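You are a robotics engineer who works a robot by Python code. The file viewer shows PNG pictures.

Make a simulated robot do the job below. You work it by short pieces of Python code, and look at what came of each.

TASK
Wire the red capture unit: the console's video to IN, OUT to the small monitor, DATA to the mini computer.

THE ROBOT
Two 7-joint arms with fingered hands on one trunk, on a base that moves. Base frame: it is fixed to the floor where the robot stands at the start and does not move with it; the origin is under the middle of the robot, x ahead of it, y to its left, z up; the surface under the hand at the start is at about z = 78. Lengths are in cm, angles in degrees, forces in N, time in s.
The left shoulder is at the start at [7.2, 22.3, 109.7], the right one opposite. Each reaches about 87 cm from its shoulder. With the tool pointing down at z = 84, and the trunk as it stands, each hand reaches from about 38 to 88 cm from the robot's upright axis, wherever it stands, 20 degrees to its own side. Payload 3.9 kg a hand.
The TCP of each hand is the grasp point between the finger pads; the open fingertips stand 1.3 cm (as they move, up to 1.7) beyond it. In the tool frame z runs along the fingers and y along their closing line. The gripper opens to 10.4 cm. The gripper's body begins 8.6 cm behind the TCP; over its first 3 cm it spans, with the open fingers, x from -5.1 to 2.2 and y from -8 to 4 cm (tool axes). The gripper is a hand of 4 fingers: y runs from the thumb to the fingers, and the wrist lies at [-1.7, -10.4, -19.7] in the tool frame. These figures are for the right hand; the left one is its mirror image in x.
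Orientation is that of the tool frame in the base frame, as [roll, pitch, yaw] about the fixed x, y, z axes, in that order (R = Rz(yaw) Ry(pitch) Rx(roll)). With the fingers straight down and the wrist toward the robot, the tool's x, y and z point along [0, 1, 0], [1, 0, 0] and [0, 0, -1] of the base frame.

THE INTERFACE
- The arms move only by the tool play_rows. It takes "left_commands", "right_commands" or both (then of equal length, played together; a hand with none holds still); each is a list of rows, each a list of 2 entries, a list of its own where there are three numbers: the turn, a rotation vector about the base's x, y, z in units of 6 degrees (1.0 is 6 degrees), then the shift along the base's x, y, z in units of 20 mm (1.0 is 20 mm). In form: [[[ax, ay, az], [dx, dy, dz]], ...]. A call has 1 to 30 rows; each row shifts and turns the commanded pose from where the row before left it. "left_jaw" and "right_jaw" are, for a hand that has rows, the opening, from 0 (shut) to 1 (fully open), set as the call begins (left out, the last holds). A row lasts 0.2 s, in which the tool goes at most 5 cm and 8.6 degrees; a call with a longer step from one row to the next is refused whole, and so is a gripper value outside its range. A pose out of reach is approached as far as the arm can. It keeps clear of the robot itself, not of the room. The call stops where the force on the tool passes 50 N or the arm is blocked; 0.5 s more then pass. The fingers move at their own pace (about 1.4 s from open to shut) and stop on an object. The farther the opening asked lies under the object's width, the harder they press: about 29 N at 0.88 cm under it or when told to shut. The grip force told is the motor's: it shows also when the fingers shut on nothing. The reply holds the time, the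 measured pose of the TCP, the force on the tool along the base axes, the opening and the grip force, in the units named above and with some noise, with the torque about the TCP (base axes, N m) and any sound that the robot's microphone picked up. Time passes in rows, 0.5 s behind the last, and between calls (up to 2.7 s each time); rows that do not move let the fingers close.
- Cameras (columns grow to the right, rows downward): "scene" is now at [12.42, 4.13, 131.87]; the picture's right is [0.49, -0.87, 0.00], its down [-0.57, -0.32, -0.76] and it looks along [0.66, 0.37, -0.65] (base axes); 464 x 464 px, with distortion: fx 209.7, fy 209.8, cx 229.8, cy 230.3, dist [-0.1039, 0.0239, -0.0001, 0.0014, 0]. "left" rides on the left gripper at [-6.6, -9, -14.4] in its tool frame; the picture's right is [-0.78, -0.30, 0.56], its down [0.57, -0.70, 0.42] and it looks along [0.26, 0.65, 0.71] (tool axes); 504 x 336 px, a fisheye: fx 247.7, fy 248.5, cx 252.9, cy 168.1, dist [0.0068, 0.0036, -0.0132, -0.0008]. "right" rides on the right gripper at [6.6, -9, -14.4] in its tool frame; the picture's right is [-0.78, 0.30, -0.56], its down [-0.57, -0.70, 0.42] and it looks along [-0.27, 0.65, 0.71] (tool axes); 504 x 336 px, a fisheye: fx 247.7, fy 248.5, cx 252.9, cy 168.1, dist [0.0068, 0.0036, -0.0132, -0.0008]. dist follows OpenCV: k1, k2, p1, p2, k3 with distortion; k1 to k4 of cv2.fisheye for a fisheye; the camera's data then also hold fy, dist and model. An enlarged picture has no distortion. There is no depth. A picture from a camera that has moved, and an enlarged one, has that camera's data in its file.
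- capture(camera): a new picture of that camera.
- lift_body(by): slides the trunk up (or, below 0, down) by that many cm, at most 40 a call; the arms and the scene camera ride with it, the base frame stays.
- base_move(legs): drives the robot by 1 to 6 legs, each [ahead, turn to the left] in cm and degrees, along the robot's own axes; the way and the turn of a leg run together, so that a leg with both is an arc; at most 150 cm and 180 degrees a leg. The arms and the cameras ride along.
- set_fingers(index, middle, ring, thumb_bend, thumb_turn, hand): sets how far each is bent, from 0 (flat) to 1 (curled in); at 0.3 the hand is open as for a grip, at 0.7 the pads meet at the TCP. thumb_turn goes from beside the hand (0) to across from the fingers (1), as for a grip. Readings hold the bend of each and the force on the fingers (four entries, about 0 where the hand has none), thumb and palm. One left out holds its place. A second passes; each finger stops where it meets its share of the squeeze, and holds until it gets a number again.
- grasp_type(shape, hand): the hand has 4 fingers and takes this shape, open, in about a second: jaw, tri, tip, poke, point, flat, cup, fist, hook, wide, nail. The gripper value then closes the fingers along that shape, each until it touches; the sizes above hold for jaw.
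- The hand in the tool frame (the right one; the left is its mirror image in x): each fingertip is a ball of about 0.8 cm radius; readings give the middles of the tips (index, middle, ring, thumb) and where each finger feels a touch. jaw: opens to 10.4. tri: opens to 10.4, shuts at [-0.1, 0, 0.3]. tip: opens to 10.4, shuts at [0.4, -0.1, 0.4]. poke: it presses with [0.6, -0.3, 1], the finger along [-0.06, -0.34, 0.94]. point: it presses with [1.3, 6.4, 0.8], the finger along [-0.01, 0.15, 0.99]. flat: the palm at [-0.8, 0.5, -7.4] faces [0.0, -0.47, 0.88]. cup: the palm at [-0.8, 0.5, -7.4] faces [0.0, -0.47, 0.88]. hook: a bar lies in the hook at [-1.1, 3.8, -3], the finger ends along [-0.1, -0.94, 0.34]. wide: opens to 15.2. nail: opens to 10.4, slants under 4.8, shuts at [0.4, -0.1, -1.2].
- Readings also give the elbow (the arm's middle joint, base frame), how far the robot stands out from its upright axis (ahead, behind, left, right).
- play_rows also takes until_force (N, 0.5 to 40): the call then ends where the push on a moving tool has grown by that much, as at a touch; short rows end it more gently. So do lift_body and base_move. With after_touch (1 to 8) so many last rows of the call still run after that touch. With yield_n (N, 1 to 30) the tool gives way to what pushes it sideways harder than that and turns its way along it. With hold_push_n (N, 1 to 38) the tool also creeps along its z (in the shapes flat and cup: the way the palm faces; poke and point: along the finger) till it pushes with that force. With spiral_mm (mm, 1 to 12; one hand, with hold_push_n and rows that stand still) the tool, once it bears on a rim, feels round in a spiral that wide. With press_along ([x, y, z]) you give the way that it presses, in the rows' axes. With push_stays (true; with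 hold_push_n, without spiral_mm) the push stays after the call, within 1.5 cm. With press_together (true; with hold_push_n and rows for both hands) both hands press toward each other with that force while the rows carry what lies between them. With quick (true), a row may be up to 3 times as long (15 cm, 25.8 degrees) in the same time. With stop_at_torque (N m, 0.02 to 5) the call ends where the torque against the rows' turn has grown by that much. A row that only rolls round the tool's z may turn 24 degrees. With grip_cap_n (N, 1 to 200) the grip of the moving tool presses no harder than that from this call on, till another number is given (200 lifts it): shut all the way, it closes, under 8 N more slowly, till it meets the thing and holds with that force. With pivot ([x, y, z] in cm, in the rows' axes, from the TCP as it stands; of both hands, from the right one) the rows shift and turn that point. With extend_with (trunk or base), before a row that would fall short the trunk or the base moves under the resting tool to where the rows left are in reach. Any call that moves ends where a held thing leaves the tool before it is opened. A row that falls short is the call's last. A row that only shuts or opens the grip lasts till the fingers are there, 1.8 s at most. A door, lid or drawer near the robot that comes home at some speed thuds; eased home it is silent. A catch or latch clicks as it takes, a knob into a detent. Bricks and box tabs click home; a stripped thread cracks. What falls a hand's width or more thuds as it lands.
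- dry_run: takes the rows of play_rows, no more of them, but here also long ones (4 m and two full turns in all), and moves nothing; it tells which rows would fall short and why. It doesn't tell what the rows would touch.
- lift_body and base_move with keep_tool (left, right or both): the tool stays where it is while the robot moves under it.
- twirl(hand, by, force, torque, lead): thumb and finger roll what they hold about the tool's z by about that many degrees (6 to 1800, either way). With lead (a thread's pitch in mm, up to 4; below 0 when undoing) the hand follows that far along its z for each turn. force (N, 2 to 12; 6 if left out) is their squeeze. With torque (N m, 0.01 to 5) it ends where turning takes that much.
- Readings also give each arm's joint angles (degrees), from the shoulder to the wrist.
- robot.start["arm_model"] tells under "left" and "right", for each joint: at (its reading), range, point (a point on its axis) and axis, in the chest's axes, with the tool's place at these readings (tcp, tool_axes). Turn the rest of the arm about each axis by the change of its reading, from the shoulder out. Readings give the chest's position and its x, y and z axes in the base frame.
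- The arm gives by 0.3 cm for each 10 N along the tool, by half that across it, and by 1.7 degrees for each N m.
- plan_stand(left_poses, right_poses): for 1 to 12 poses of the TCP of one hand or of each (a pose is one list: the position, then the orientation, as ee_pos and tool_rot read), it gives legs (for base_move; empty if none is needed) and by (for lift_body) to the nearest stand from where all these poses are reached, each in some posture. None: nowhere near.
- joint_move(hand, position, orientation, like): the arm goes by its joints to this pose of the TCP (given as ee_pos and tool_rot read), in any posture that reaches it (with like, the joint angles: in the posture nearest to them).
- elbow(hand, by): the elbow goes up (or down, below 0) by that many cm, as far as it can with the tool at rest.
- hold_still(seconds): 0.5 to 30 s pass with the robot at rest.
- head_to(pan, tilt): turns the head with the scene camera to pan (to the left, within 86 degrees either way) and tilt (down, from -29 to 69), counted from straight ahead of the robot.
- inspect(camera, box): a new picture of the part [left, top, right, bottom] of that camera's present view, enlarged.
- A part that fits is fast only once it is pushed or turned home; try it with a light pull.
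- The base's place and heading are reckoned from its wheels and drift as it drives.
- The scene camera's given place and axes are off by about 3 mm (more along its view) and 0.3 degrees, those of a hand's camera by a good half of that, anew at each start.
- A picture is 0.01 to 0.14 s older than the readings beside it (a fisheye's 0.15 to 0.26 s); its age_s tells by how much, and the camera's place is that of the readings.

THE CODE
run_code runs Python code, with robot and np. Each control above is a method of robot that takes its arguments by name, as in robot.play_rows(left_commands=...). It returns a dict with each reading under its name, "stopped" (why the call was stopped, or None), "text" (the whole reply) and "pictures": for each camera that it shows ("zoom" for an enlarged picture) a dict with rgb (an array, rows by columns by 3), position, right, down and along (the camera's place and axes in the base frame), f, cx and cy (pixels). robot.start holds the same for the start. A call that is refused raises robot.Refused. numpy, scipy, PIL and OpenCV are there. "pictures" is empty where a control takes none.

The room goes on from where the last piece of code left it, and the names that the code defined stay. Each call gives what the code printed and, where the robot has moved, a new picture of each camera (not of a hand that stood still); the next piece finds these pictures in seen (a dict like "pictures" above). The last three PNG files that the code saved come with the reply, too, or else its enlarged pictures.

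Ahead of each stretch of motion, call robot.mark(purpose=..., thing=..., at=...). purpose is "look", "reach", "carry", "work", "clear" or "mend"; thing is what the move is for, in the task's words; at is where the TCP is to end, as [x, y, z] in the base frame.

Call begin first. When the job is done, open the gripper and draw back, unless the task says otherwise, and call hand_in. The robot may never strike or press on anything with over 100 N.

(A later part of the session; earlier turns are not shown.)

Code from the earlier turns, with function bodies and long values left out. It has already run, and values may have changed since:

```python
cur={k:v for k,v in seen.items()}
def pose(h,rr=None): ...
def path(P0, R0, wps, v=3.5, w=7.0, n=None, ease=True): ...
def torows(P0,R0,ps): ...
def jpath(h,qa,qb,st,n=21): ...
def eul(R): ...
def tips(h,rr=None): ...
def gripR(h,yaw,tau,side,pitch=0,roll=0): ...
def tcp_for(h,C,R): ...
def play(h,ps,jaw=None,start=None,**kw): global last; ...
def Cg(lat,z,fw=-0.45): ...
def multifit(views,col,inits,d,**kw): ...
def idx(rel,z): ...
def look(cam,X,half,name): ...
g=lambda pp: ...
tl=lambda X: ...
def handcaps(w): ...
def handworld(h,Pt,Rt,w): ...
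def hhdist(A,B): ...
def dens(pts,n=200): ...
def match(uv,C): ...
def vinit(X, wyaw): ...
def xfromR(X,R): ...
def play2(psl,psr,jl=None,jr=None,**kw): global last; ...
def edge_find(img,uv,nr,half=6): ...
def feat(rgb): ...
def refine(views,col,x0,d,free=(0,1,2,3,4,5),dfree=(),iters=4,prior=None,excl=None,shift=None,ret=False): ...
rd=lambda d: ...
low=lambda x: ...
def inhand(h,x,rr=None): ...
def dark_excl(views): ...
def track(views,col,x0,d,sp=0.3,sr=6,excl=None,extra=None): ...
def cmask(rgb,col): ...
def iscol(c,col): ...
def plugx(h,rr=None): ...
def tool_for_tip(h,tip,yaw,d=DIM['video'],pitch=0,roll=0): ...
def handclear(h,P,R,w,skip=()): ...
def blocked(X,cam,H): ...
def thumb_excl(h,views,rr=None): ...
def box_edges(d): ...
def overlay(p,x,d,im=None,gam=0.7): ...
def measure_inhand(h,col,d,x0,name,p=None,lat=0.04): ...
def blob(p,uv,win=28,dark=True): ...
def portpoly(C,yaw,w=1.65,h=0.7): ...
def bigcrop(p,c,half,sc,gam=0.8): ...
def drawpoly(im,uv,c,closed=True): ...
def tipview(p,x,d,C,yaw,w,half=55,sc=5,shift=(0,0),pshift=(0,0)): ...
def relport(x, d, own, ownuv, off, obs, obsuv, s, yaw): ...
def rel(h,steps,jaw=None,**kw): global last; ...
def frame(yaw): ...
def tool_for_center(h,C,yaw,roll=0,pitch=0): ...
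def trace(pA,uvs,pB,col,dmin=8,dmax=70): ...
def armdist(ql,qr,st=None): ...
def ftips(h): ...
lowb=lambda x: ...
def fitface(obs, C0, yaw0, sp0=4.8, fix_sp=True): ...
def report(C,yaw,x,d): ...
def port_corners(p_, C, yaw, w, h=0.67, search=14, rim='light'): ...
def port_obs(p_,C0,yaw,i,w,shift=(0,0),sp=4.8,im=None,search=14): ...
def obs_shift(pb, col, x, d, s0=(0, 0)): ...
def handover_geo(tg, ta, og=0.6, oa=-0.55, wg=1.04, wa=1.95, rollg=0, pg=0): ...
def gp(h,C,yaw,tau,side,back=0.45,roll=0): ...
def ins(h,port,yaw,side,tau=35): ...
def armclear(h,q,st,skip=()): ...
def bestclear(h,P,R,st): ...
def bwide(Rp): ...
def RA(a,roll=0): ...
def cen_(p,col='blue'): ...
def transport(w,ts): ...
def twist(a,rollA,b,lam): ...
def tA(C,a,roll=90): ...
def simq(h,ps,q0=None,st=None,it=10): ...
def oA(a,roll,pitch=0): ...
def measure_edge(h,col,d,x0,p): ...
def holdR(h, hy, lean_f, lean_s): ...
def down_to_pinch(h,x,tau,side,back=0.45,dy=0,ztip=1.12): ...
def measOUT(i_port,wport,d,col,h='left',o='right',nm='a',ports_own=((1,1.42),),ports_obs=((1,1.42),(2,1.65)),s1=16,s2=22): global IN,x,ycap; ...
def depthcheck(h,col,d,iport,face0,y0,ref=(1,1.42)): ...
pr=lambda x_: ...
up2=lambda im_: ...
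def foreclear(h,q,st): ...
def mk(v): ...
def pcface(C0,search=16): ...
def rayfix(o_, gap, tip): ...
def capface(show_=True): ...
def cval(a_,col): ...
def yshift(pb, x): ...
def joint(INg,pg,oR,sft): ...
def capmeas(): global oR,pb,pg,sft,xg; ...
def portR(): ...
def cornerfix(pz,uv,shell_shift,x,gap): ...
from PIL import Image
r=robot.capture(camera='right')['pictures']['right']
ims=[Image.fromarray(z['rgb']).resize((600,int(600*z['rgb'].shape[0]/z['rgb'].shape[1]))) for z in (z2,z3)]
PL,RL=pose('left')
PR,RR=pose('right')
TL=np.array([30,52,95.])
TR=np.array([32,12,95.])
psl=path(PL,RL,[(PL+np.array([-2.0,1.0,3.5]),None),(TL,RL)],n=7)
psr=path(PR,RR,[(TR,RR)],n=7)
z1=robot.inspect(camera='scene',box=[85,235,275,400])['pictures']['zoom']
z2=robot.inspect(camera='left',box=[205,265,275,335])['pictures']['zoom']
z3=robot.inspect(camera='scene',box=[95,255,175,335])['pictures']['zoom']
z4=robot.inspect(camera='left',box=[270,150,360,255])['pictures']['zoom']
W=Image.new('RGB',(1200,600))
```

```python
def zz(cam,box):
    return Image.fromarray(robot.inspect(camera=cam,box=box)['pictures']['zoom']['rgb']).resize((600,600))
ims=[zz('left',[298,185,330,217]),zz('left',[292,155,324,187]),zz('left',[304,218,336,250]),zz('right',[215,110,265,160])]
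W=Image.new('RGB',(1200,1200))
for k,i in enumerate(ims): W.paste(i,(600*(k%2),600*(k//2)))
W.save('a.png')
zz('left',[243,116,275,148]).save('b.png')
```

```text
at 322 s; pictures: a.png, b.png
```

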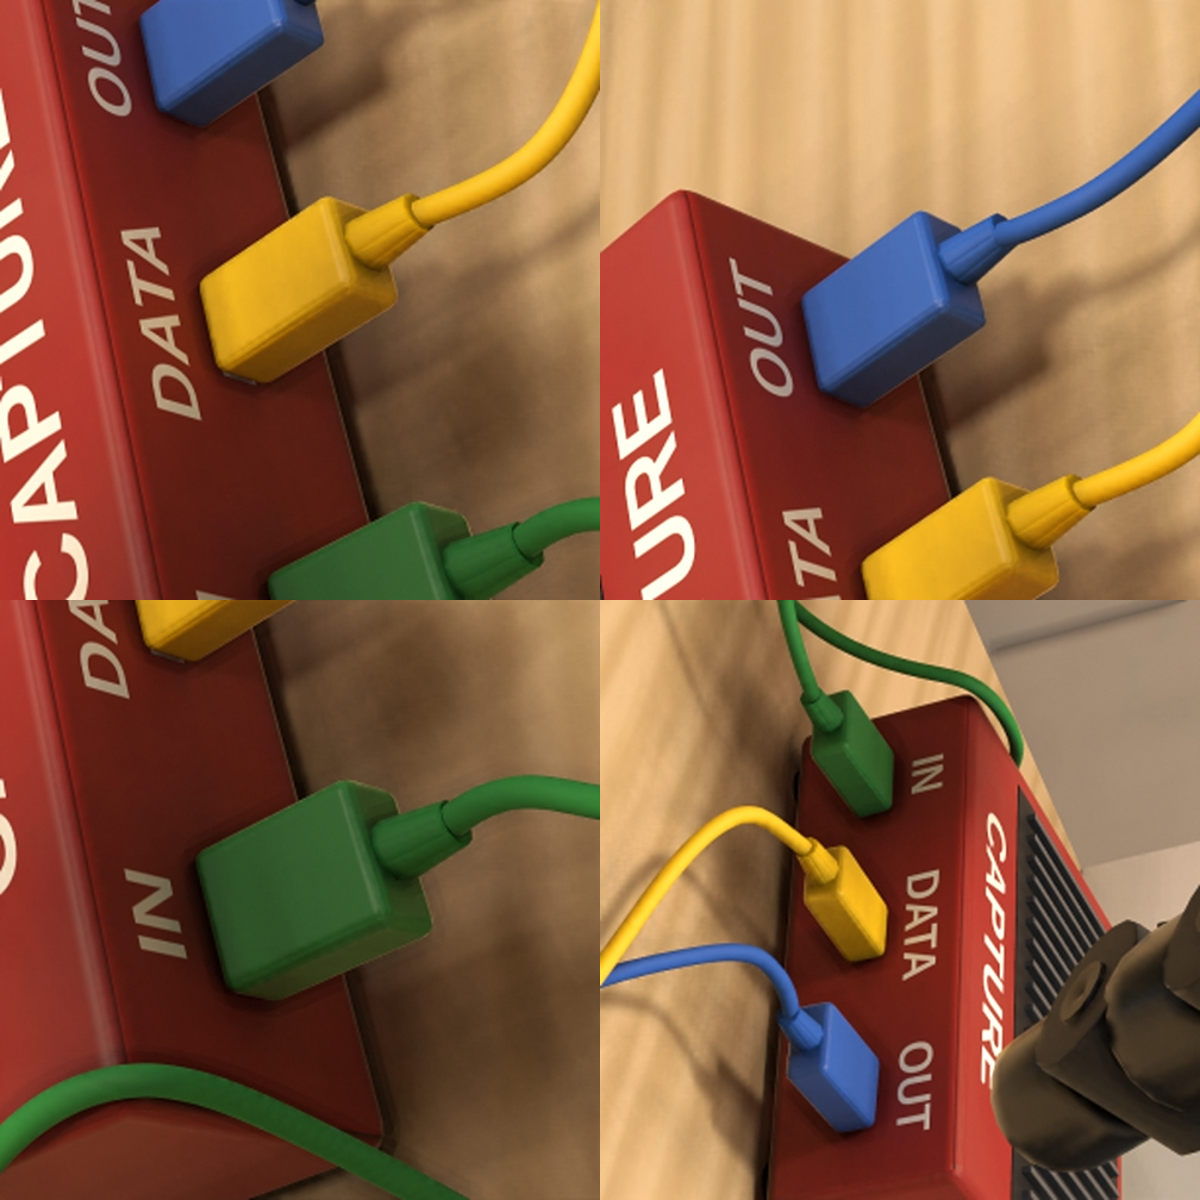

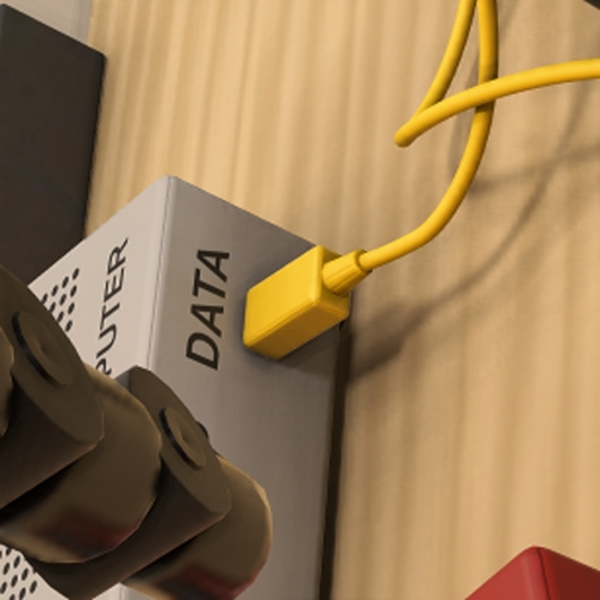

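```python
Z={}
qL=robot.inspect(camera='left',box=[286,158,366,238])['pictures']['zoom']
qL2=robot.inspect(camera='left',box=[284,190,350,256])['pictures']['zoom']
qR=robot.inspect(camera='right',box=[215,110,265,160])['pictures']['zoom']
qS=robot.inspect(camera='scene',box=[126,295,182,351])['pictures']['zoom']
for q in (qL,qL2,qR,qS): print(q['rgb'].shape,{k:(np.round(v,3).tolist() if k!='rgb' and not isinstance(v,(str,dict,type(None))) else None) for k,v in q.items()})
Image.fromarray(qL['rgb']).resize((qL['rgb'].shape[1]*2,)*2,Image.BICUBIC).save('a.png')
Image.fromarray(qR['rgb']).resize((qR['rgb'].shape[1]*2,)*2,Image.BICUBIC).save('b.png')
Image.fromarray(qS['rgb']).resize((qS['rgb'].shape[1]*2,)*2,Image.BICUBIC).save('c.png')
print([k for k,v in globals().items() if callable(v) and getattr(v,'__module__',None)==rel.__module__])
```

```text
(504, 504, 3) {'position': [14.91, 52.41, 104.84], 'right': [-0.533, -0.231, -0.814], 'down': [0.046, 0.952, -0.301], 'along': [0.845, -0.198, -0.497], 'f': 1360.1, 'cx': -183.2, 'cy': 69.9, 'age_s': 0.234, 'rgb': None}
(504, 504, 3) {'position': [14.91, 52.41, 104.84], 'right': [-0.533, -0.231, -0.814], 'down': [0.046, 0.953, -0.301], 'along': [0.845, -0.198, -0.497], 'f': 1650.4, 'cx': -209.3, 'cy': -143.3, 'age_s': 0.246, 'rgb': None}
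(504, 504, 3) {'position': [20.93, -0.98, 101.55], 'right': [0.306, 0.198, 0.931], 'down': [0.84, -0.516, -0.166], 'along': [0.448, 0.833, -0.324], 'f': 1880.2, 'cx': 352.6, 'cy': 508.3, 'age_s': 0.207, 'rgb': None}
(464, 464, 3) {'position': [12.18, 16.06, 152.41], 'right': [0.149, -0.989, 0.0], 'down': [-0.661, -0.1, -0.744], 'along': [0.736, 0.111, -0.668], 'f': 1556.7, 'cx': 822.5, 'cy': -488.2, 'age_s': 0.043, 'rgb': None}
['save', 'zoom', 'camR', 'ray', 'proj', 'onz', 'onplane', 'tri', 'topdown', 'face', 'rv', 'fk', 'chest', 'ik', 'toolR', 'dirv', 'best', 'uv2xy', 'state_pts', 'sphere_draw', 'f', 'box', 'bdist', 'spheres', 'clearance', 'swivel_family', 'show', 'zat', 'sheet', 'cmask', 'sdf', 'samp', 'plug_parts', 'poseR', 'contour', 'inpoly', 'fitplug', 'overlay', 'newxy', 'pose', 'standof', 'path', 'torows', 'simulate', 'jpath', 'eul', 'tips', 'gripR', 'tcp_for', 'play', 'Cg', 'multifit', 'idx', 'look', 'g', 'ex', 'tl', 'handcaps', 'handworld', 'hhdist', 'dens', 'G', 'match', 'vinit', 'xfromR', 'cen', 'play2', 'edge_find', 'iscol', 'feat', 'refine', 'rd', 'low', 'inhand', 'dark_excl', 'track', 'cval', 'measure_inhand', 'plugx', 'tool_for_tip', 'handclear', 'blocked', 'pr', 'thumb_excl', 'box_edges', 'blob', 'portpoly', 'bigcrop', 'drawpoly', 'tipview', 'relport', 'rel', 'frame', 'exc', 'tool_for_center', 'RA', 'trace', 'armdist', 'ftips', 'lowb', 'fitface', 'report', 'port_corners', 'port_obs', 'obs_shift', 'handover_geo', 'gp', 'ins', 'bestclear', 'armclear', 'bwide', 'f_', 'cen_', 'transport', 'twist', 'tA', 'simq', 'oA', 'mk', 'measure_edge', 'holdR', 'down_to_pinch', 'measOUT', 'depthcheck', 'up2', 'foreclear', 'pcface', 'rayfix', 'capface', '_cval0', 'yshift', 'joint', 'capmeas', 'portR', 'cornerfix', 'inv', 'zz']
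at 326 s; pictures: a.png, b.png, c.png
```

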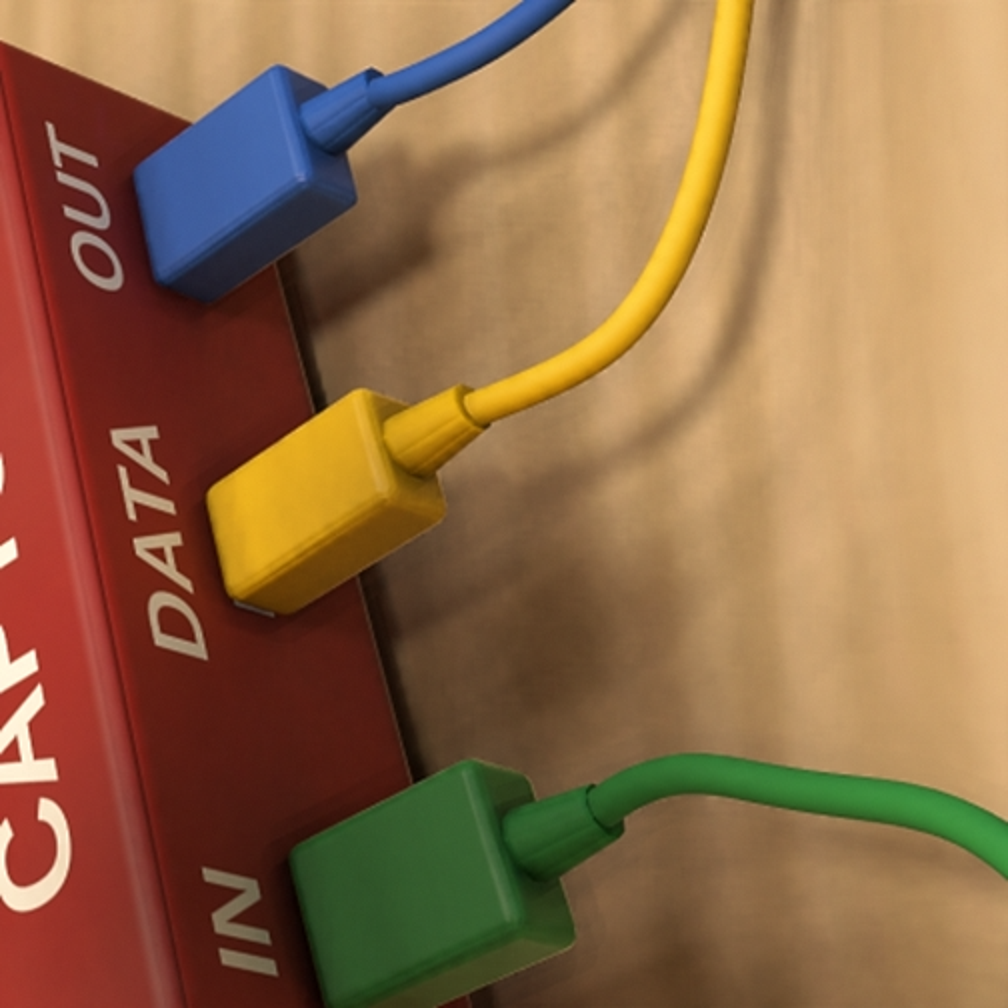

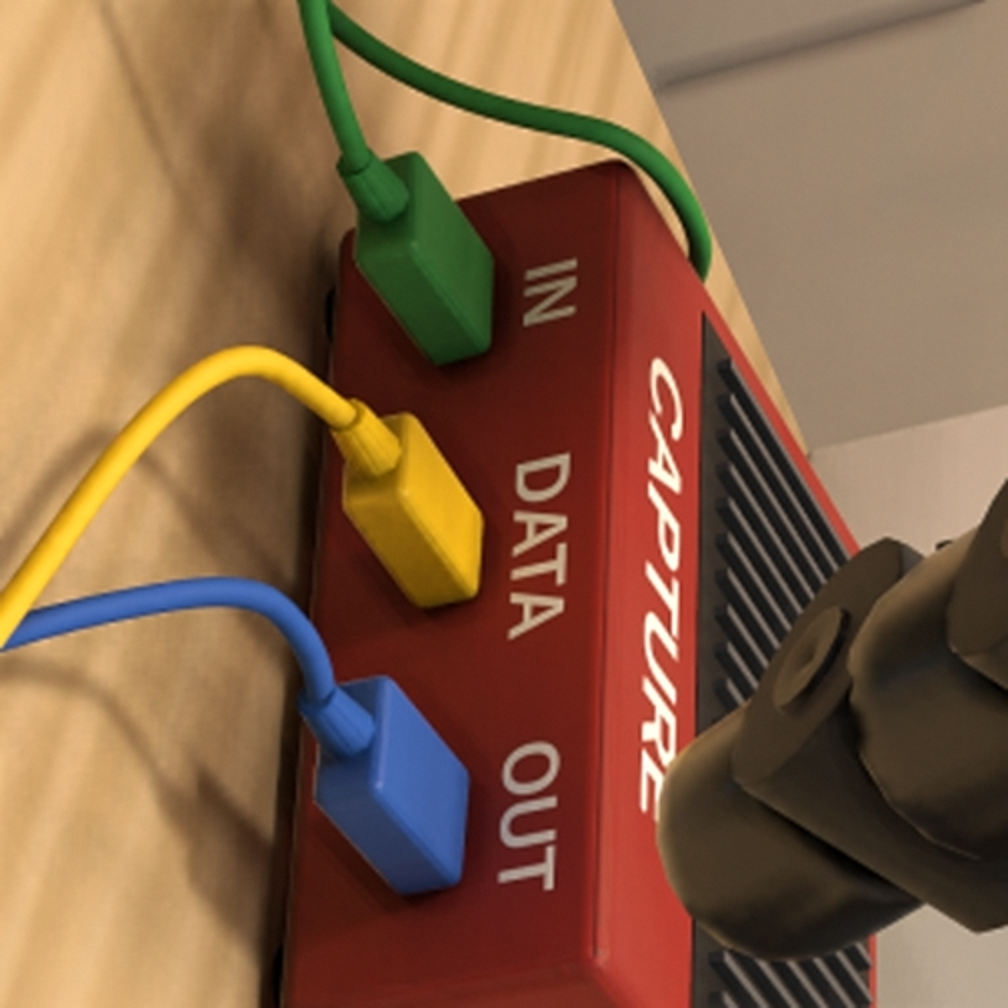

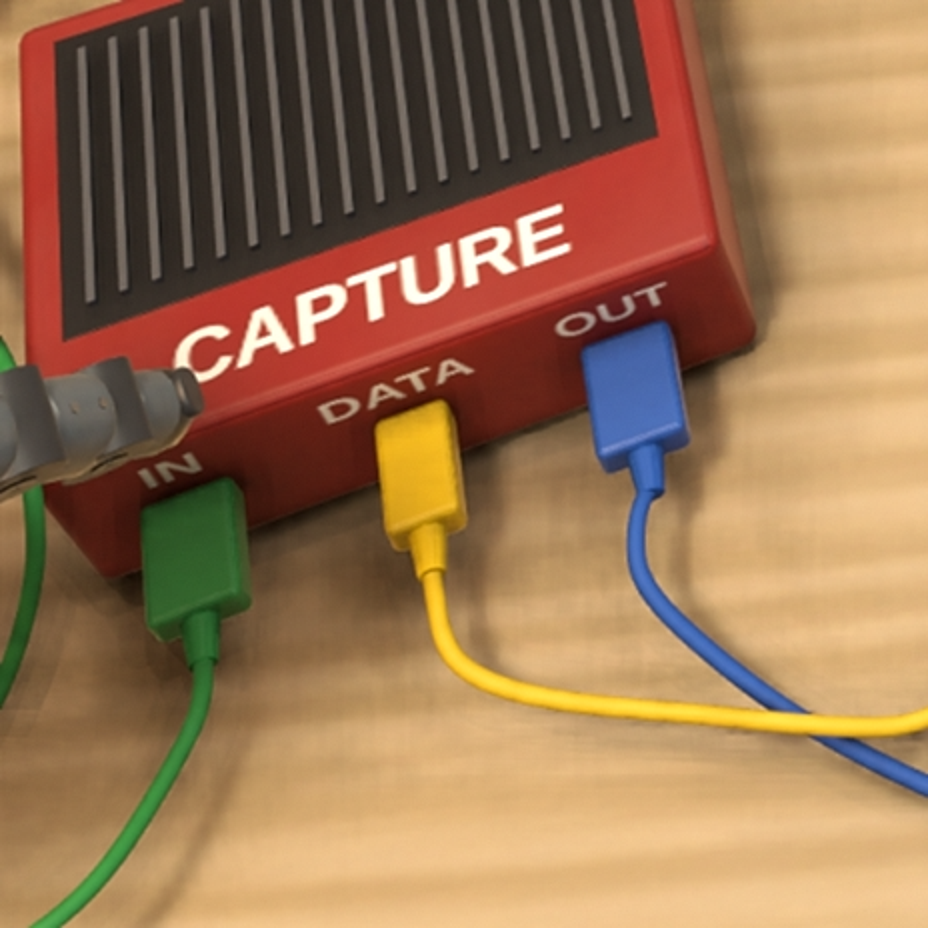

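```python
def ry(q,uv):
    u,v=(np.array(uv,float)+0.5)/2-0.5
    d=np.array(q['along'])+np.array(q['right'])*(u-q['cx'])/q['f']+np.array(q['down'])*(v-q['cy'])/q['f']
    return np.array(q['position'],float),d/np.linalg.norm(d)
def tr(obs):
    A=np.zeros((3,3));b=np.zeros(3)
    for q,uv in obs:
        o,d=ry(q,uv); M=np.eye(3)-np.outer(d,d); A+=M; b+=M@o
    return np.linalg.solve(A,b)
G_=tr([(qL,(308,927)),(qR,(492,305)),(qS,(186,494))])
Y_=tr([(qL,(217.5,545)),(qR,(483,555)),(qS,(412,411))])
B_=tr([(qL,(145,229)),(qR,(465,830)),(qS,(626,335))])
ll=(G_-B_)/np.linalg.norm(G_-B_); aa=np.cross(ll,[0,0,1]); d=Y_-(G_+B_)/2
print(G_,Y_,B_); print('yellow vs line: depth %.3f lateral %.3f height %.3f cm'%(d@aa,d@ll,d[2]))
```

```text
[36.86 52.98 81.2 ] [39.35 48.84 81.23] [41.84 44.75 81.13]
yellow vs line: depth -0.017 lateral -0.019 height 0.063 cm
at 326 s; pictures: none, as the robot has not moved
```

Request:
hand_in()

```text
Handed in.
```

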